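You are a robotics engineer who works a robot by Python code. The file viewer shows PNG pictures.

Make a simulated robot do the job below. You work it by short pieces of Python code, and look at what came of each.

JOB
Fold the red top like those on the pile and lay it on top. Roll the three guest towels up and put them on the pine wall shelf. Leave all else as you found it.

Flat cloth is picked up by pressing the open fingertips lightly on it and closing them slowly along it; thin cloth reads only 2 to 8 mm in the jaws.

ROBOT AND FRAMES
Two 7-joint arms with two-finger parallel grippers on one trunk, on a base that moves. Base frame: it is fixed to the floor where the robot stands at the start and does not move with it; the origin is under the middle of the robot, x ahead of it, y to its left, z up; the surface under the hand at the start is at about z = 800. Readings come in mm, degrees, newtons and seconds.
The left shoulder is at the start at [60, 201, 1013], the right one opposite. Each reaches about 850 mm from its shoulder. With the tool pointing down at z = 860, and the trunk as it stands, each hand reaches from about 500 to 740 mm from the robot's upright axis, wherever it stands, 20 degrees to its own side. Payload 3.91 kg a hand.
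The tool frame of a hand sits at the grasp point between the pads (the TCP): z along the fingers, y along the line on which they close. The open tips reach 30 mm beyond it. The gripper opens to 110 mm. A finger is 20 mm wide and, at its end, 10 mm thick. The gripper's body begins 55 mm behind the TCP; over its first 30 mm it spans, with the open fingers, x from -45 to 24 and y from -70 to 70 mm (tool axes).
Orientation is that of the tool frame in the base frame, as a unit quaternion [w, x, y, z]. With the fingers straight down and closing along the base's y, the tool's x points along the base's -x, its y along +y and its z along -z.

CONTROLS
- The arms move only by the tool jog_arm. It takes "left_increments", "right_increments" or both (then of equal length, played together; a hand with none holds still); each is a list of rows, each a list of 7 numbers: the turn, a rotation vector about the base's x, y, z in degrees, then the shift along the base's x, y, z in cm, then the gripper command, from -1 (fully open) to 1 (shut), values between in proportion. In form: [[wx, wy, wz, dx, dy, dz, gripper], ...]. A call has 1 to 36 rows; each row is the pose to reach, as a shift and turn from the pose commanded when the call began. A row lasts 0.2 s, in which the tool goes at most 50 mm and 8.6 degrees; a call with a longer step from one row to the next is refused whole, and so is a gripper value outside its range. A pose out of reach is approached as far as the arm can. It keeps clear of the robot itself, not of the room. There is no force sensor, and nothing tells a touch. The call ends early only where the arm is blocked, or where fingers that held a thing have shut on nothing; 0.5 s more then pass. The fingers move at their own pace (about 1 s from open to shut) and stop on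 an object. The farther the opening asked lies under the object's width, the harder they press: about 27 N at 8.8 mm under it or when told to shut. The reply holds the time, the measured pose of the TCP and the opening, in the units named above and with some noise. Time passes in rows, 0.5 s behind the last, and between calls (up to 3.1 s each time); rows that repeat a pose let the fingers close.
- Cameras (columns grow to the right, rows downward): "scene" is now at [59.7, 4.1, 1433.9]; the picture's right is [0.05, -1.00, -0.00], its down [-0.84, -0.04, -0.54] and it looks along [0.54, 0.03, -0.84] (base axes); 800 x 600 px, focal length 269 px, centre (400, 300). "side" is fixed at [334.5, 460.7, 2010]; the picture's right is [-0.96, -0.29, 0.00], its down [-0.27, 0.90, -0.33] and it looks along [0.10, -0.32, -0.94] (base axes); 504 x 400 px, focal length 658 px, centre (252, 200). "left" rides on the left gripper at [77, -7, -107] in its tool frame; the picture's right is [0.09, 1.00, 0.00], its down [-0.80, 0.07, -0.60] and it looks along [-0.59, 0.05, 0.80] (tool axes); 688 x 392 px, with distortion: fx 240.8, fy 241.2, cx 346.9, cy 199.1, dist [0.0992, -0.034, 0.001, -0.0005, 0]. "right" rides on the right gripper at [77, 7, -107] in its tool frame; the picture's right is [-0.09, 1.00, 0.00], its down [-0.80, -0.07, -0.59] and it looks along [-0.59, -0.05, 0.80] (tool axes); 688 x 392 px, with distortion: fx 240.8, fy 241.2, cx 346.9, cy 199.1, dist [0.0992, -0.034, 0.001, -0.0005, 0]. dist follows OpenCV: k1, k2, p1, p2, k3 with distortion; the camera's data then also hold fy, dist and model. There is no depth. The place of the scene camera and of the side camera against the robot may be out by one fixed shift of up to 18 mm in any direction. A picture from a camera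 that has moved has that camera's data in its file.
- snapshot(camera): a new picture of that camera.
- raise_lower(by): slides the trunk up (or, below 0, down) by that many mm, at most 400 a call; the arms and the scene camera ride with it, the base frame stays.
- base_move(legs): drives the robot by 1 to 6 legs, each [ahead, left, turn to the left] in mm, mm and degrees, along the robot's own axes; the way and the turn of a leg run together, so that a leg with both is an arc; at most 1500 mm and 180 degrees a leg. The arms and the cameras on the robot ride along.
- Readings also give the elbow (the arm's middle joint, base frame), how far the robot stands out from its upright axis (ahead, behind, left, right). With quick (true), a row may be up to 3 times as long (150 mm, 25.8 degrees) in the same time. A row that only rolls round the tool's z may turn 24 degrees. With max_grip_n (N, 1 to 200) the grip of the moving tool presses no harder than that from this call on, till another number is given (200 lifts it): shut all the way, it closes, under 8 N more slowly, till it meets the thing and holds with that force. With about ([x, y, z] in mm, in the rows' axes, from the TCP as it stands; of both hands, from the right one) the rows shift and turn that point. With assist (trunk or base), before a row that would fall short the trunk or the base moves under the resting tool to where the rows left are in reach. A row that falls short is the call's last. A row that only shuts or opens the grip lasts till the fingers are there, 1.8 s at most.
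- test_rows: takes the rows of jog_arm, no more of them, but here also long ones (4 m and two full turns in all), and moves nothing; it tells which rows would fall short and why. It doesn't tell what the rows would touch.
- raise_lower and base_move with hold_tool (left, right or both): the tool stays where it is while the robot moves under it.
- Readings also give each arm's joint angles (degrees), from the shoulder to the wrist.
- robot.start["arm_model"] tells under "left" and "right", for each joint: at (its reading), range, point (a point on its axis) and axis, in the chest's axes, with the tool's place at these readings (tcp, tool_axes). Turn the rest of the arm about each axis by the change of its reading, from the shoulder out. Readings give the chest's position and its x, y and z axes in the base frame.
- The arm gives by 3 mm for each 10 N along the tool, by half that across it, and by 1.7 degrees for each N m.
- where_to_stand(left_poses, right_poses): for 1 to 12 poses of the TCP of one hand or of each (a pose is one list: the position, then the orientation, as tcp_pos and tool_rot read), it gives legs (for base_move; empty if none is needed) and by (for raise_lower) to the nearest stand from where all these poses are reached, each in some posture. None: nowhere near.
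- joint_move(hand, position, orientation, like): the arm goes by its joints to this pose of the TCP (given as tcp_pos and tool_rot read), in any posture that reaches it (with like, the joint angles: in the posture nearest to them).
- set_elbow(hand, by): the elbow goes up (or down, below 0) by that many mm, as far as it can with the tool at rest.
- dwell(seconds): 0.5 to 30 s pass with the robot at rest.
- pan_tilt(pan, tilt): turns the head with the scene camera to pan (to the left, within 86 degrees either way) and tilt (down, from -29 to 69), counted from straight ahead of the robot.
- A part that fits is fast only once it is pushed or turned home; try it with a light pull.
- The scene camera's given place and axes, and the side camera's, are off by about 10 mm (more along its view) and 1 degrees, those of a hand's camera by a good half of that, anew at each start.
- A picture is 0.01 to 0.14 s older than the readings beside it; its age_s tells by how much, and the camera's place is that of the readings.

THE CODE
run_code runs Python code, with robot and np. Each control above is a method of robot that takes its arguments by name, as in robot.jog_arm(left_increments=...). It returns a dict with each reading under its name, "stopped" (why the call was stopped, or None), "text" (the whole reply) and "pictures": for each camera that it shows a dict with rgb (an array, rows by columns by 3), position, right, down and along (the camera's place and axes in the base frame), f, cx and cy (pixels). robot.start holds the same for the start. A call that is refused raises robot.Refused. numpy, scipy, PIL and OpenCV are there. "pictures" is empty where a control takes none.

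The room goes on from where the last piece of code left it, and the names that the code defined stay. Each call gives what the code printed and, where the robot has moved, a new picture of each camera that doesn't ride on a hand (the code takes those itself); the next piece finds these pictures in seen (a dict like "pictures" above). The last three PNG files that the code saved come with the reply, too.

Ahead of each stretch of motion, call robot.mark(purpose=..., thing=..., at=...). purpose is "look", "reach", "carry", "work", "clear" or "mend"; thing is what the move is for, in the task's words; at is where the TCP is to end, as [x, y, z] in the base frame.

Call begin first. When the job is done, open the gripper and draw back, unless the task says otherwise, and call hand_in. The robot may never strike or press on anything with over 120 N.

Request:
begin()

```text
The code runs in /workdir/runs/start0.
time_s: 0.0
left_tcp_pos: [439.6, 193.6, 1052.2]
left_tool_rot: [-0.002, 0.0, 1.0, 0.001]
left_width: 109.8
left_joint angles: [-14.1, 15.9, -0.6, 92.3, -19.8, 77.5, 18.9]
left_elbow: [150.0, 292.0, 1326.0]
right_tcp_pos: [409.3, -176.2, 948.3]
right_tool_rot: [-0.001, 0.0, 1.0, 0.0]
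right_width: 109.8
right_joint angles: [-10.1, 19.3, 2.0, 109.4, -24.1, 58.0, 26.1]
right_elbow: [170.0, -292.0, 1319.0]
trunk travel left (down, up): [-457.0, 133.0]
robot x, y, heading: [0.8, 0.8, -0.2]
stands out: [490.0, 290.0, 360.0, 360.0]
chest position: [1.7, 0.0, 1012.6]
chest axes: [[1.0, 0.0, -0.0016], [0.0, 1.0, 0.0], [0.0016, 0.0, 1.0]]
head pan, tilt: [2.7, 57.4]
at 0 s; pictures: scene, side
```

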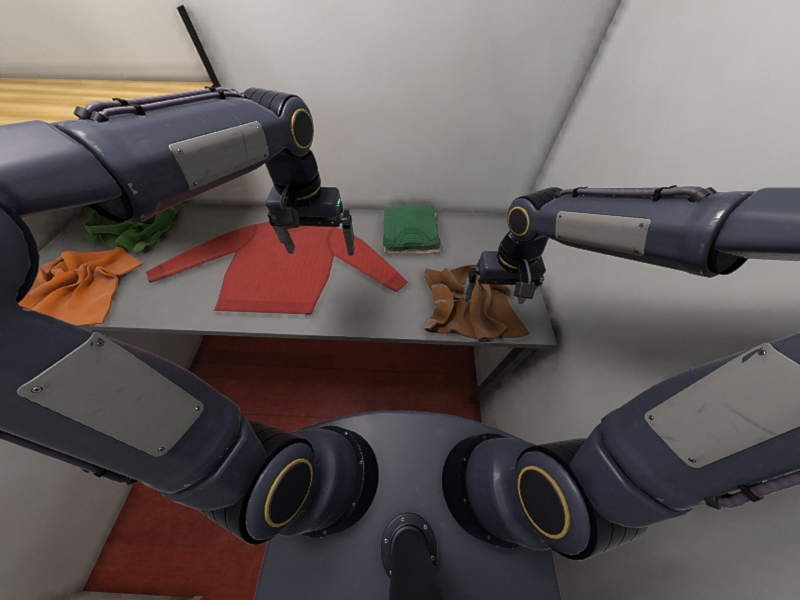

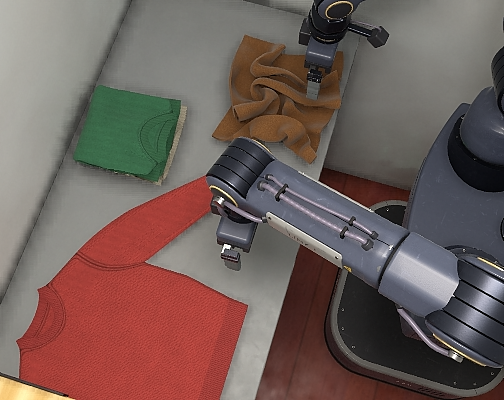

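```python
import json, os
from PIL import Image
print(robot.start.keys())
print(robot.start['text'][:3000])
print(json.dumps(robot.start['arm_model'],default=lambda o:o.tolist()))
P={}
for c in ['scene','side','left','right']:
    r=robot.snapshot(camera=c); p=r['pictures'][c]; P[c]=p
    print(c,{k:v for k,v in p.items() if k!='rgb'})
Image.fromarray(P['scene']['rgb']).resize((1600,1200),Image.LANCZOS).save('a.png')
Image.fromarray(P['left']['rgb']).resize((1376,784),Image.LANCZOS).save('b.png')
Image.fromarray(P['right']['rgb']).resize((1376,784),Image.LANCZOS).save('c.png')
print([m for m in dir(robot) if not m.startswith('_')])
```

```text
dict_keys(['stopped', 'text', 'time_s', 'left_tcp_pos', 'left_tool_rot', 'left_width', 'left_joint angles', 'left_elbow', 'right_tcp_pos', 'right_tool_rot', 'right_width', 'right_joint angles', 'right_elbow', 'trunk travel left (down, up)', 'robot x, y, heading', 'stands out', 'chest position', 'chest axes', 'head pan, tilt', 'pictures', 'arm_model'])
time_s: 0.0
left_tcp_pos: [439.6, 193.6, 1052.2]
left_tool_rot: [-0.002, 0.0, 1.0, 0.001]
left_width: 109.8
left_joint angles: [-14.1, 15.9, -0.6, 92.3, -19.8, 77.5, 18.9]
left_elbow: [150.0, 292.0, 1326.0]
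right_tcp_pos: [409.3, -176.2, 948.3]
right_tool_rot: [-0.001, 0.0, 1.0, 0.0]
right_width: 109.8
right_joint angles: [-10.1, 19.3, 2.0, 109.4, -24.1, 58.0, 26.1]
right_elbow: [170.0, -292.0, 1319.0]
trunk travel left (down, up): [-457.0, 133.0]
robot x, y, heading: [0.8, 0.8, -0.2]
stands out: [490.0, 290.0, 360.0, 360.0]
chest position: [1.7, 0.0, 1012.6]
chest axes: [[1.0, 0.0, -0.0016], [0.0, 1.0, 0.0], [0.0016, 0.0, 1.0]]
head pan, tilt: [2.7, 57.4]
{"left": {"at": [-14.1, 15.92, -0.58, 92.27, -19.85, 77.53, 18.89], "range": [[-129.0, 129.0], [-84.0, 118.0], [-147.0, 147.0], [2.0, 152.0], [-164.0, 164.0], [-115.0, 115.0], [-172.0, 172.0]], "point": [[58.6, 146.2, -150.9], [58.3, 201.4, 0.3], [85.2, 228.4, 94.3], [147.7, 291.6, 313.6], [240.0, 260.1, 292.0], [436.1, 193.3, 246.2], [436.1, 193.3, 176.2]], "axis": [[-0.0015, 0.3429, 0.9394], [0.2442, 0.9111, -0.3321], [-0.2645, -0.267, -0.9267], [0.2347, 0.9142, -0.3303], [-0.9242, 0.3152, 0.2158], [0.3231, 0.9464, 0.0012], [-0.0005, -0.0011, 1.0]], "slides": [false, false, false, false, false, false, false], "tcp": [436.2, 193.5, 41.2], "tool_axes": [[-1.0, -0.0007, -0.0005], [-0.0007, 1.0, 0.0011], [0.0005, 0.0011, -1.0]]}, "right": {"at": [-10.11, 19.26, 1.95, 109.42, -24.09, 58.04, 26.08], "range": [[-129.0, 129.0], [-84.0, 118.0], [-147.0, 147.0], [2.0, 152.0], [-164.0, 164.0], [-115.0, 115.0], [-172.0, 172.0]], "point": [[58.6, -146.2, -150.9], [58.3, -201.4, 0.3], [91.1, -228.7, 92.3], [167.6, -292.5, 306.9], [243.8, -255.3, 254.2], [405.8, -176.2, 142.2], [405.9, -176.2, 72.2]], "axis": [[0.0015, 0.3429, -0.9394], [-0.176, 0.9248, 0.3373], [0.3233, -0.2693, 0.9072], [-0.2076, 0.9151, 0.3457], [0.7632, 0.3726, -0.5279], [-0.4393, 0.8983, -0.0011], [0.0021, -0.0002, -1.0]], "slides": [false, false, false, false, false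, false, false], "tcp": [406.2, -176.3, -62.8], "tool_axes": [[-1.0, 0.0004, -0.0021], [0.0004, 1.0, -0.0002], [0.0021, -0.0002, -1.0]]}}
scene {'position': array([  59.7,    4.1, 1433.9]), 'right': array([ 4.700e-02, -9.989e-01, -1.000e-04]), 'down': array([-0.8425, -0.0396, -0.5372]), 'along': array([ 0.5366,  0.0253, -0.8435]), 'f': 268.8, 'cx': 400.0, 'cy': 300.0, 'age_s': 0.049}
side {'position': array([ 334.5,  460.7, 2010. ]), 'right': array([-0.9582, -0.286 ,  0.    ]), 'down': array([-0.2696,  0.9033, -0.3337]), 'along': array([ 0.0954, -0.3198, -0.9427]), 'f': 658.1, 'cx': 252.0, 'cy': 200.0, 'age_s': 0.079}
left {'position': array([ 362.4,  186. , 1160.3]), 'right': array([-0.0873,  0.9962,  0.0022]), 'down': array([0.8029, 0.0691, 0.5922]), 'along': array([ 0.5897,  0.0535, -0.8058]), 'f': 240.8, 'cx': 346.9, 'cy': 199.1, 'fy': 241.2, 'dist': array([ 0.0992, -0.034 ,  0.001 , -0.0005,  0.    ]), 'model': 'radial', 'age_s': 0.019}
right {'position': array([ 331.9, -169. , 1055.1]), 'right': array([8.98e-02, 9.96e-01, 4.00e-04]), 'down': array([ 0.8018, -0.0726,  0.5932]), 'along': array([ 0.5909, -0.053 , -0.805 ]), 'f': 240.8, 'cx': 346.9, 'cy': 199.1, 'fy': 241.2, 'dist': array([ 0.0992, -0.034 ,  0.001 , -0.0005,  0.    ]), 'model': 'radial', 'age_s': 0.026}
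['Refused', 'start']
at 0 s; pictures: a.png, b.png, c.png
```

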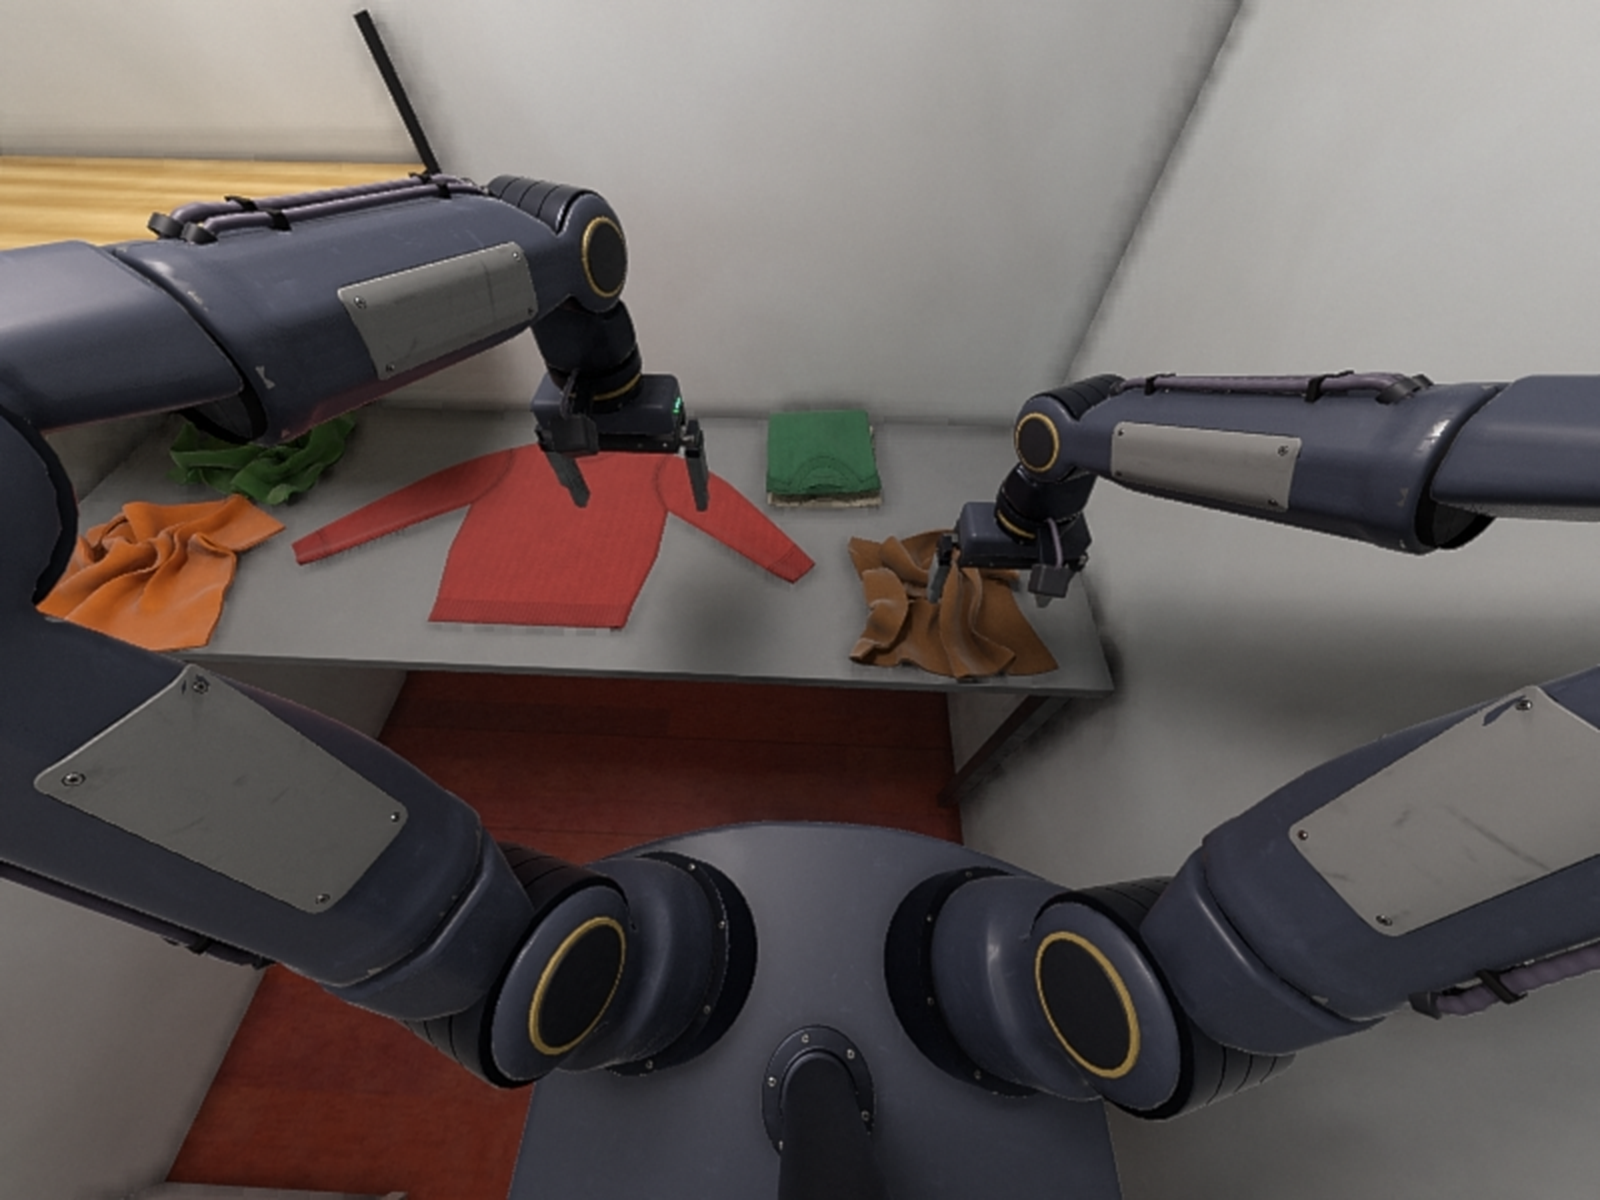

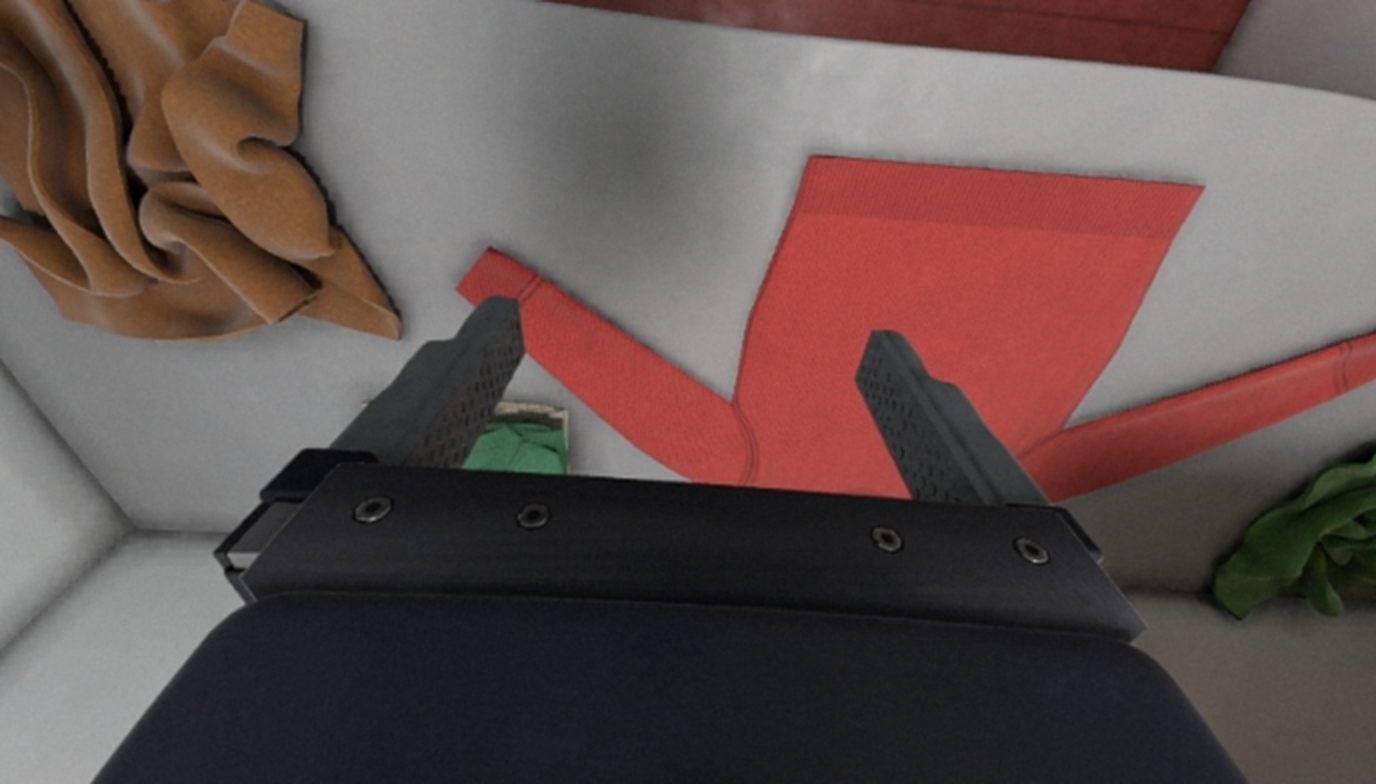

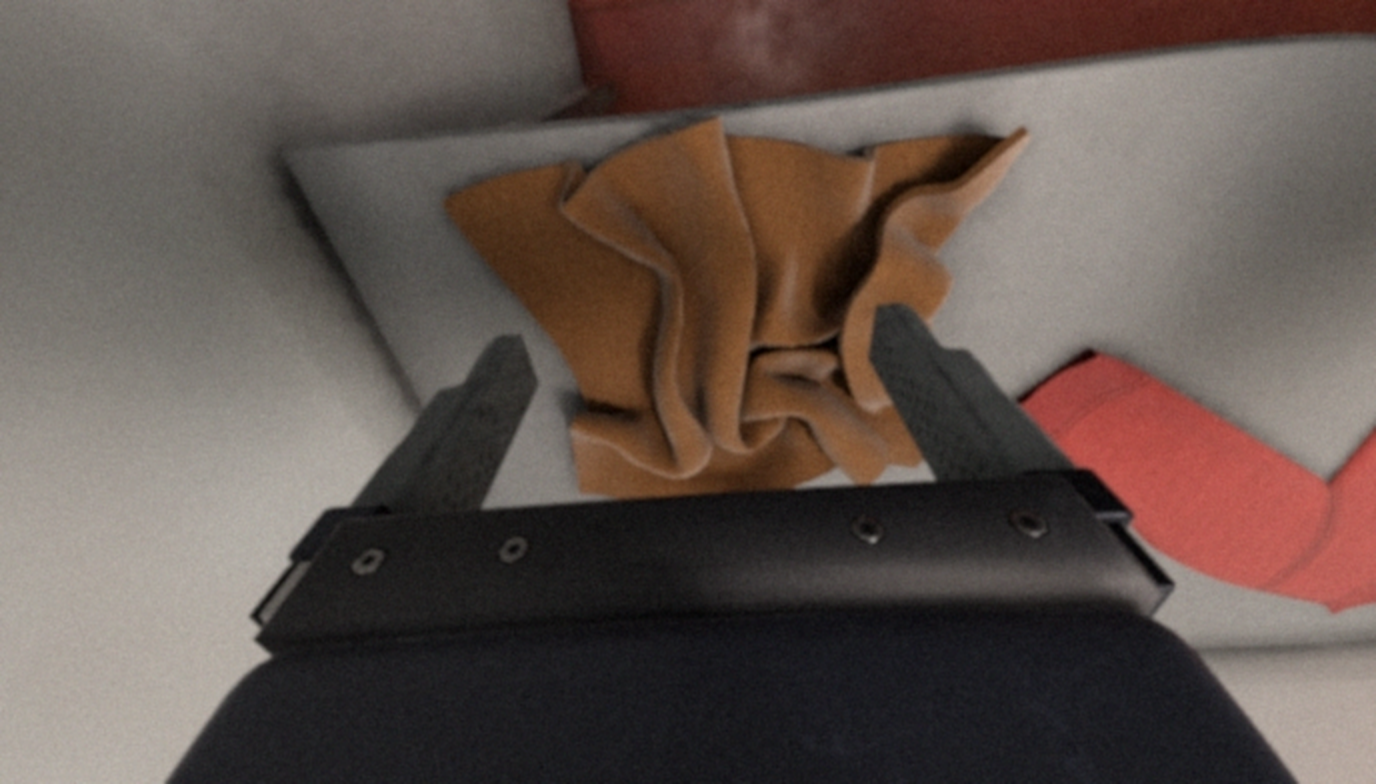

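```python
import cv2
from scipy.spatial.transform import Rotation as Rot
from PIL import ImageDraw
def Kof(p):
    return np.array([[p['f'],0,p['cx']],[0,p.get('fy',p['f']),p['cy']],[0,0,1.]])
def proj(p,X):
    X=np.asarray(X,float); d=X-p['position']
    x=d@p['right']; y=d@p['down']; z=d@p['along']
    x=x/z;y=y/z
    if 'dist' in p:
        k1,k2,p1,p2,k3=p['dist']; r2=x*x+y*y; s=1+k1*r2+k2*r2*r2+k3*r2**3
        bad=r2>3.2
        x,y=x*s+2*p1*x*y+p2*(r2+2*x*x), y*s+p1*(r2+2*y*y)+2*p2*x*y
        x=np.where(bad,1e3,x)
    x=np.where(z<=0,1e3,x)
    return np.stack([p['f']*x+p['cx'],p.get('fy',p['f'])*y+p['cy']],-1)
def ray(p,u,v):
    if 'dist' in p:
        x,y=cv2.undistortPointsIter(np.array([[[u,v]]],float),Kof(p),np.array(p['dist']),None,None,(3,100,1e-9))[0,0]
    else: x=(u-p['cx'])/p['f']; y=(v-p['cy'])/p['f']
    d=p['along']+x*p['right']+y*p['down']; return d/np.linalg.norm(d)
def bp(p,u,v,z=800):
    d=ray(p,u,v); return p['position']+d*(z-p['position'][2])/d[2]
def tri(obs):
    A=np.zeros((3,3));b=np.zeros(3)
    for p,u,v in obs:
        d=ray(p,u,v);M=np.eye(3)-np.outer(d,d);A+=M;b+=M@p['position']
    X=np.linalg.solve(A,b)
    return X.round(1),[round(float(np.linalg.norm(np.cross(X-p['position'],ray(p,u,v)))),1) for p,u,v in obs]
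def ortho(p,x0,x1,y0,y1,z=800,s=1.0,grid=50):
    # up = +x, left = +y
    H=int((x1-x0)*s);W=int((y1-y0)*s)
    xs=x1-(np.arange(H)+.5)/s; ys=y1-(np.arange(W)+.5)/s
    X=np.stack(list(np.meshgrid(xs,ys,indexing='ij'))+[np.full((H,W),z)],-1)
    uv=(proj(p,X)-0.0).astype(np.float32)
    im=cv2.remap(p['rgb'],uv[...,0],uv[...,1],cv2.INTER_CUBIC)
    I=Image.fromarray(im);d=ImageDraw.Draw(I,'RGBA')
    if grid:
        for x in range(int(np.ceil(x0/grid))*grid,int(x1),grid):
            r=(x1-x)*s; d.line([(0,r),(W,r)],fill=(255,255,255,90 if x%100==0 else 40)); d.text((2,r-11),str(x),fill=(255,255,0,255))
        for y in range(int(np.ceil(y0/grid))*grid,int(y1),grid):
            c=(y1-y)*s; d.line([(c,0),(c,H)],fill=(255,255,255,90 if y%100==0 else 40)); d.text((c+2,2),str(y),fill=(255,255,0,255))
    return I
def crop(p,u0,v0,u1,v1,s=4):
    return Image.fromarray(p['rgb'][v0:v1,u0:u1]).resize((int((u1-u0)*s),int((v1-v0)*s)),Image.BICUBIC)
def snap(c): return robot.snapshot(camera=c)['pictures'][c]
P0=P
ortho(P['scene'],250,1000,-450,1350,s=1).save('a.png')
ortho(P['side'],250,1000,-450,700,s=1.4).save('b.png')
crop(P['side'],55,65,205,205,7).save('c.png')
print(tri([(P['left'],810/2,156/2),(P['scene'],626/2,627/2),(P['side'],248,305)]))
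print(tri([(P['left'],1204/2,186/2),(P['scene'],429/2,620/2)]))
print(tri([(P['left'],491/2,247/2),(P['scene'],796/2,583/2),(P['right'],1095/2,351/2)]))
print(tri([(P['left'],491/2,247/2),(P['right'],1095/2,351/2)]))
print(tri([(P['left'],735/2,401/2),(P['right'],1329/2,482/2)]))
print(tri([(P['left'],735/2,401/2),(P['right'],1329/2,482/2),(P['side'],146,262),(P['scene'],667/2,512/2)]))
```

```text
(array([408.6, 256.9, 812.9]), [13.1, 7.4, 6.6])
(array([424.2, 555.1, 773.1]), [4.1, 4.1])
(array([498.4,  41.5, 801.4]), [7.4, 13.0, 7.7])
(array([501.5,  48.9, 803.2]), [1.9, 1.9])
(array([628.2, 248.2, 799.8]), [1.8, 1.8])
(array([613.3, 235.4, 811.1]), [11.3, 6.1, 7.4, 5.4])
at 0 s; pictures: a.png, b.png, c.png
```

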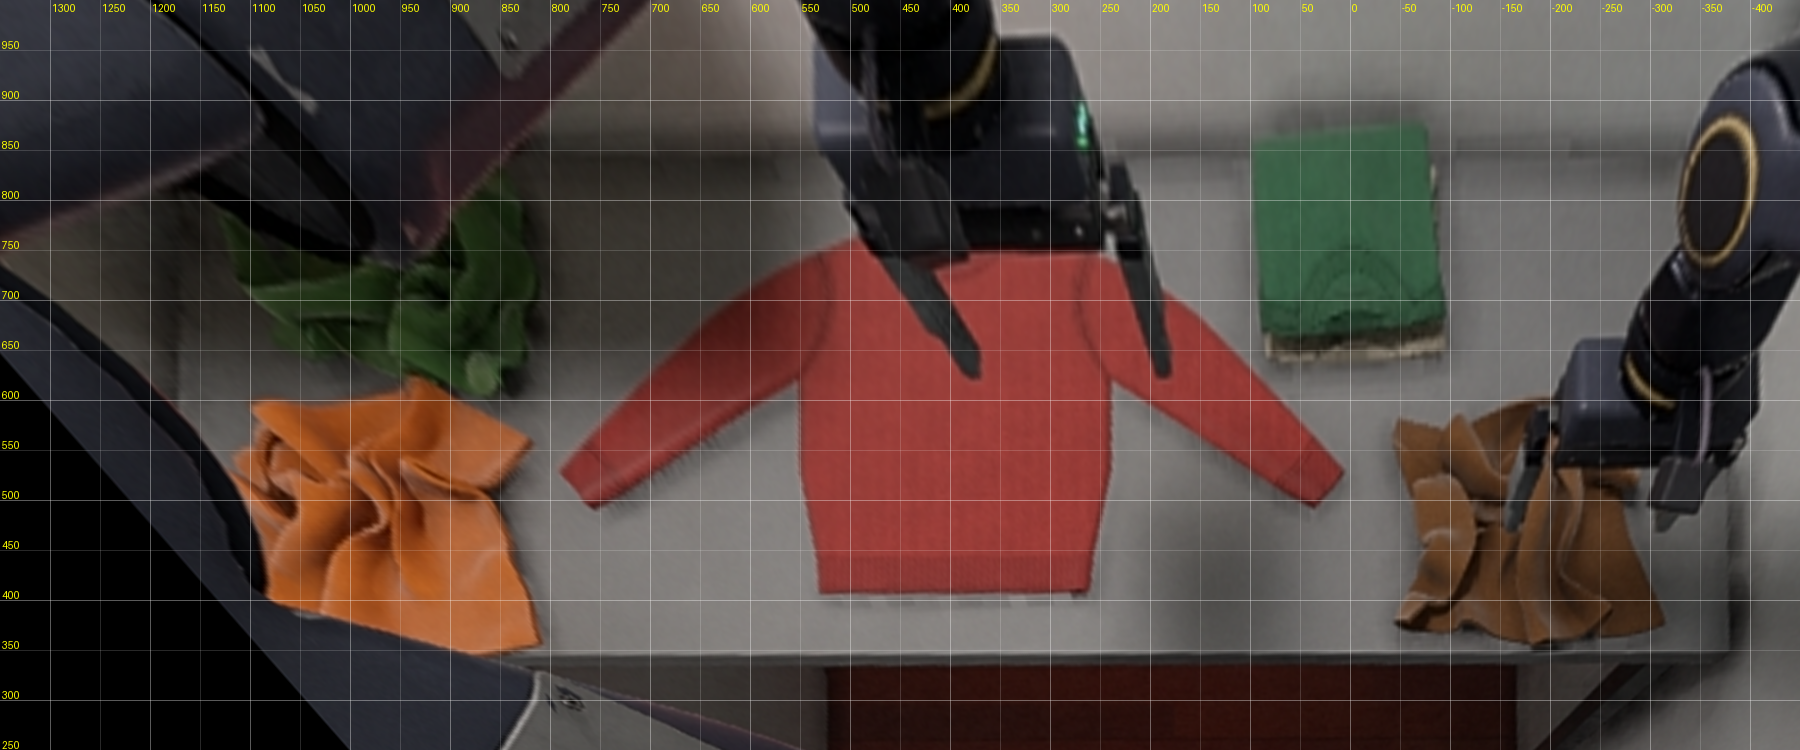

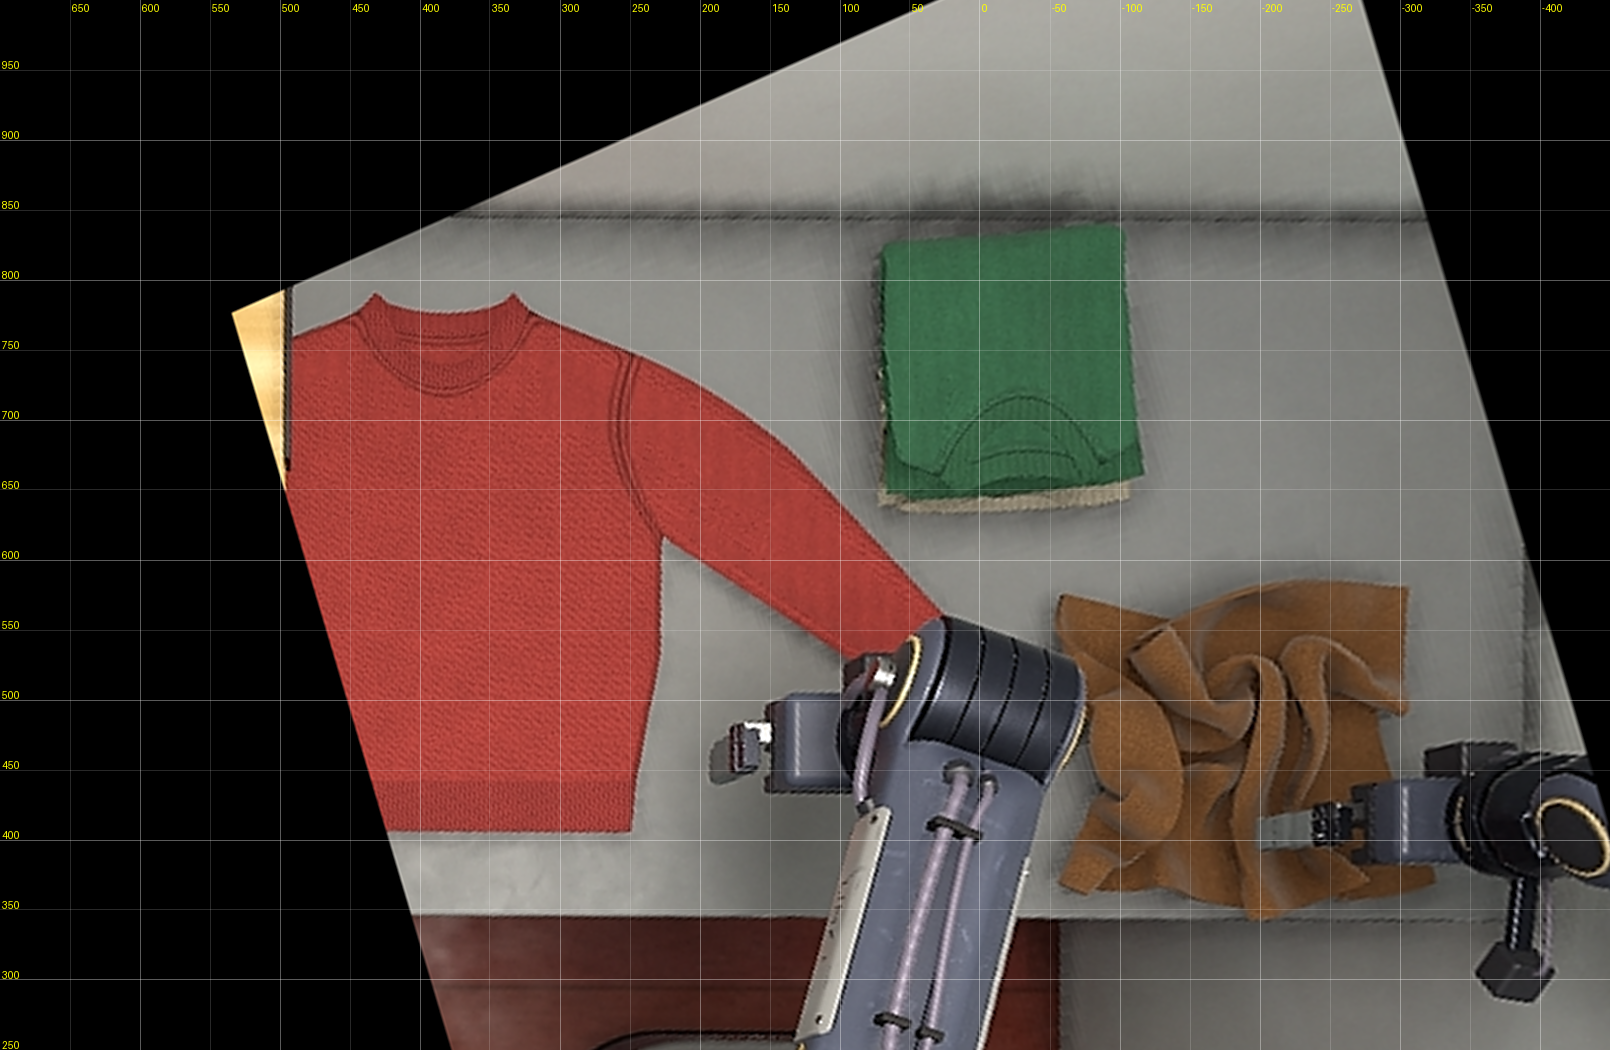

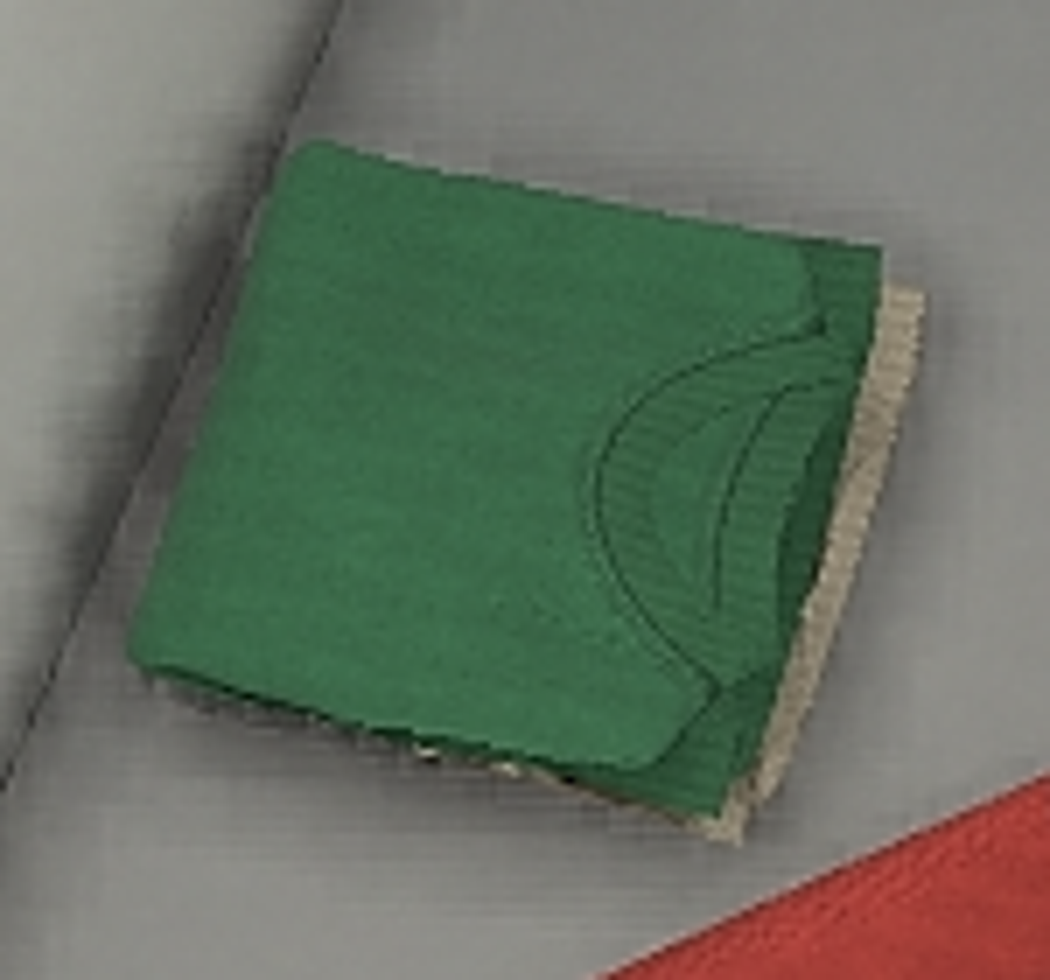

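```python
import time
t=time.time()
robot.mark(purpose='look',thing='pine wall shelf',at=[440,194,1052])
r=robot.pan_tilt(pan=42,tilt=32)
print(r['text'], time.time()-t)
P1=snap('scene')
crop(P1,0,0,800,600,2).save('a.png')
```

```text
time_s: 1.5
left_tcp_pos: [439.7, 193.6, 1052.5]
left_tool_rot: [-0.002, 0.0, 1.0, 0.001]
left_width: 109.8
left_joint angles: [-14.1, 16.0, -0.6, 92.2, -19.8, 77.7, 18.9]
left_elbow: [150.0, 292.0, 1326.0]
right_tcp_pos: [409.2, -176.2, 948.6]
right_tool_rot: [-0.001, 0.0, 1.0, 0.0]
right_width: 109.8
right_joint angles: [-10.1, 19.3, 2.0, 109.4, -24.0, 58.2, 26.0]
right_elbow: [170.0, -292.0, 1319.0]
trunk travel left (down, up): [-457.0, 133.0]
robot x, y, heading: [0.8, 0.8, -0.2]
stands out: [490.0, 290.0, 360.0, 360.0]
chest position: [1.7, 0.0, 1012.6]
chest axes: [[1.0, 0.0, -0.0016], [0.0, 1.0, 0.0], [0.0016, 0.0, 1.0]]
head pan, tilt: [42.0, 32.0] 0.9500133991241455
at 1 s; pictures: scene, side, a.png
```

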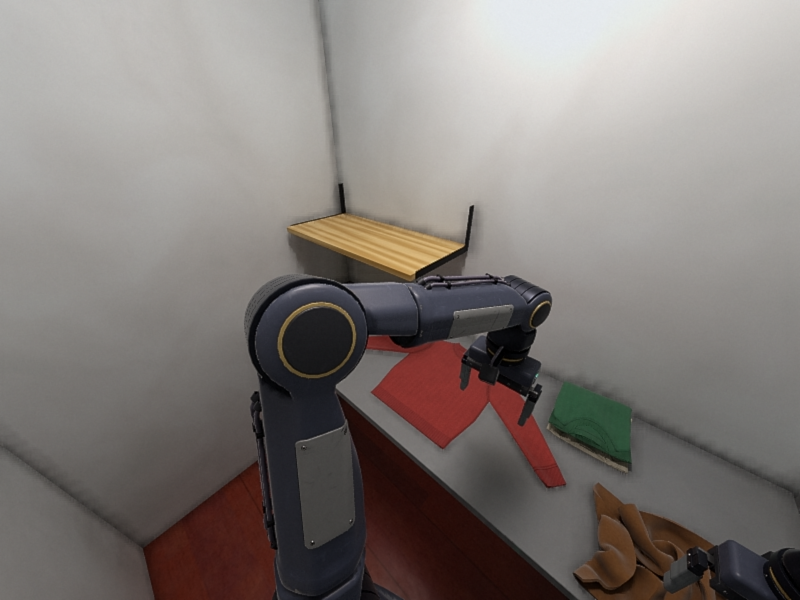

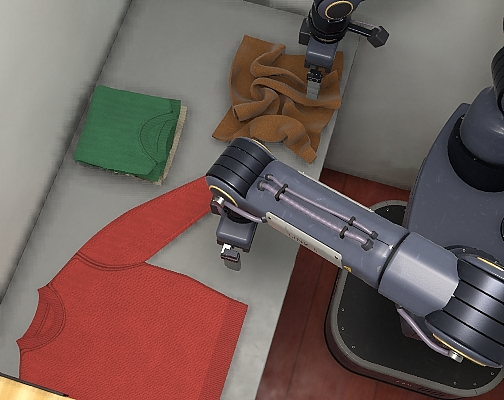

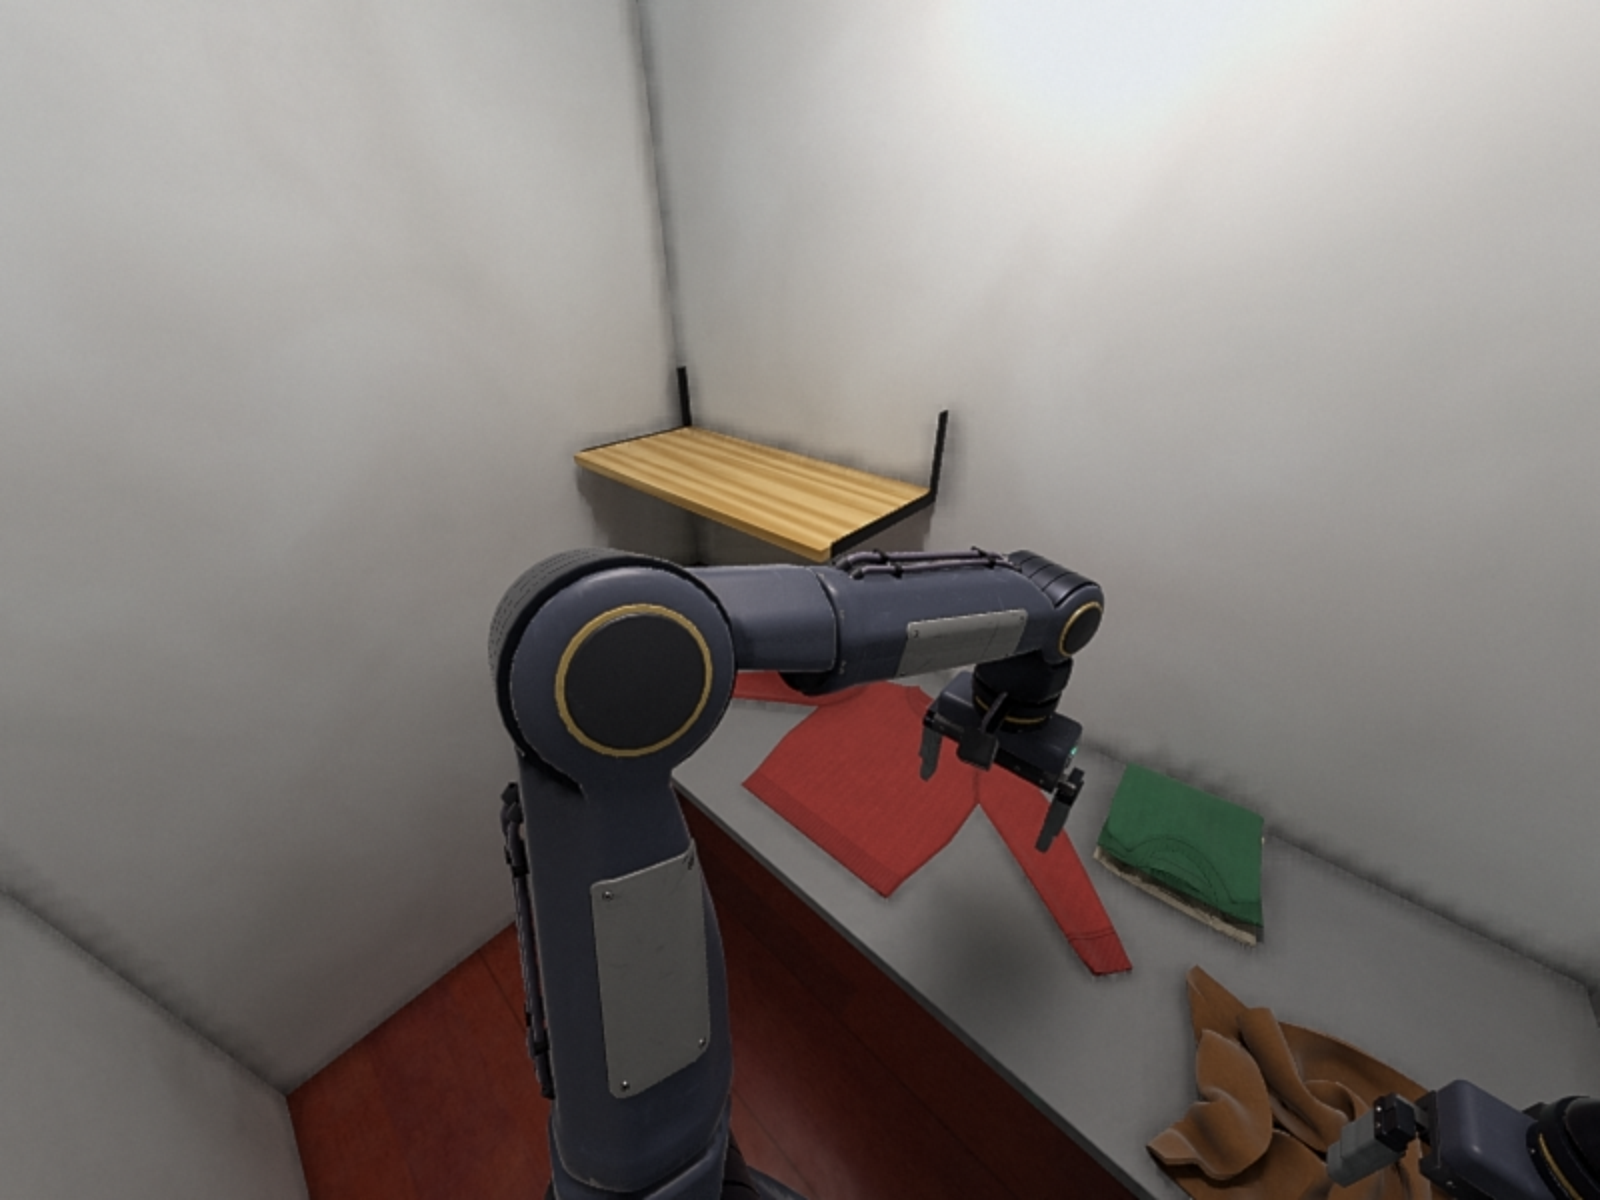

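```python
def bpx(p,u,v,val,ax=0):
    d=ray(p,u,v); return p['position']+d*(val-p['position'][ax])/d[ax]
A=bpx(P1,929/2,491/2,848);B=bpx(P1,691/2,428/2,848);print(A,B)
z=(A[2]+B[2])/2
print(bp(P1,828/2,549/2,z),bp(P1,575/2,455/2,z))
print('bracket top',bpx(P1,944/2,411/2,845))
print('floor corner',bp(P1,287/2,1095/2,0),bp(P1,515/2,922/2,0))
print('scene0 floor',bp(P0['scene'],167/2,1182/2,0),bp(P0['scene'],408/2,673/2,0),bp(P0['scene'],962/2,840/2,0))
print(bp(P1,5/2,890/2,0))
print('side shelf',bp(P0['side'],0,375,z),bp(P0['side'],70,397,z))
print(bp(P1,260/2,1070/2,0),bp(P1,303/2,1198/2,0))
ortho(P0['left'],300,900,-350,1100,s=1.2).save('a.png')
crop(P1,530,365,650,485,8).save('b.png')
crop(P0['left'],170,190,300,245,10).save('c.png')
import importlib
for m in ['mujoco','numba','torch','matplotlib','jax','skimage']:
    print(m, importlib.util.find_spec(m) is not None)
print(os.cpu_count())
```

```text
[ 848.          495.62542383 1153.91926587] [ 848.         1134.27726806 1149.42256096]
[ 570.57249557  487.45931797 1151.67091341] [ 555.04363878 1135.2613188  1151.67091341]
bracket top [ 845.          486.58904305 1286.15244591]
floor corner [-361.52300456 1151.27845863    0.        ] [ 113.82590262 1145.62855209    0.        ]
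scene0 floor [-3.73828071e+02  1.16996727e+03  2.27373675e-13] [6.66711496e+02 1.17498730e+03 2.27373675e-13] [ 290.85871406 -384.21968354    0.        ]
[-799.42646094 2290.75718854    0.        ]
side shelf [ 659.56437924  485.59692684 1151.67091341] [ 564.75882333  485.1461433  1151.67091341]
[-392.27750331 1247.25784547    0.        ] [-371.27833113  942.527515      0.        ]
mujoco True
numba False
torch False
matplotlib False
jax False
skimage False
2
at 1 s; pictures: a.png, b.png, c.png
```

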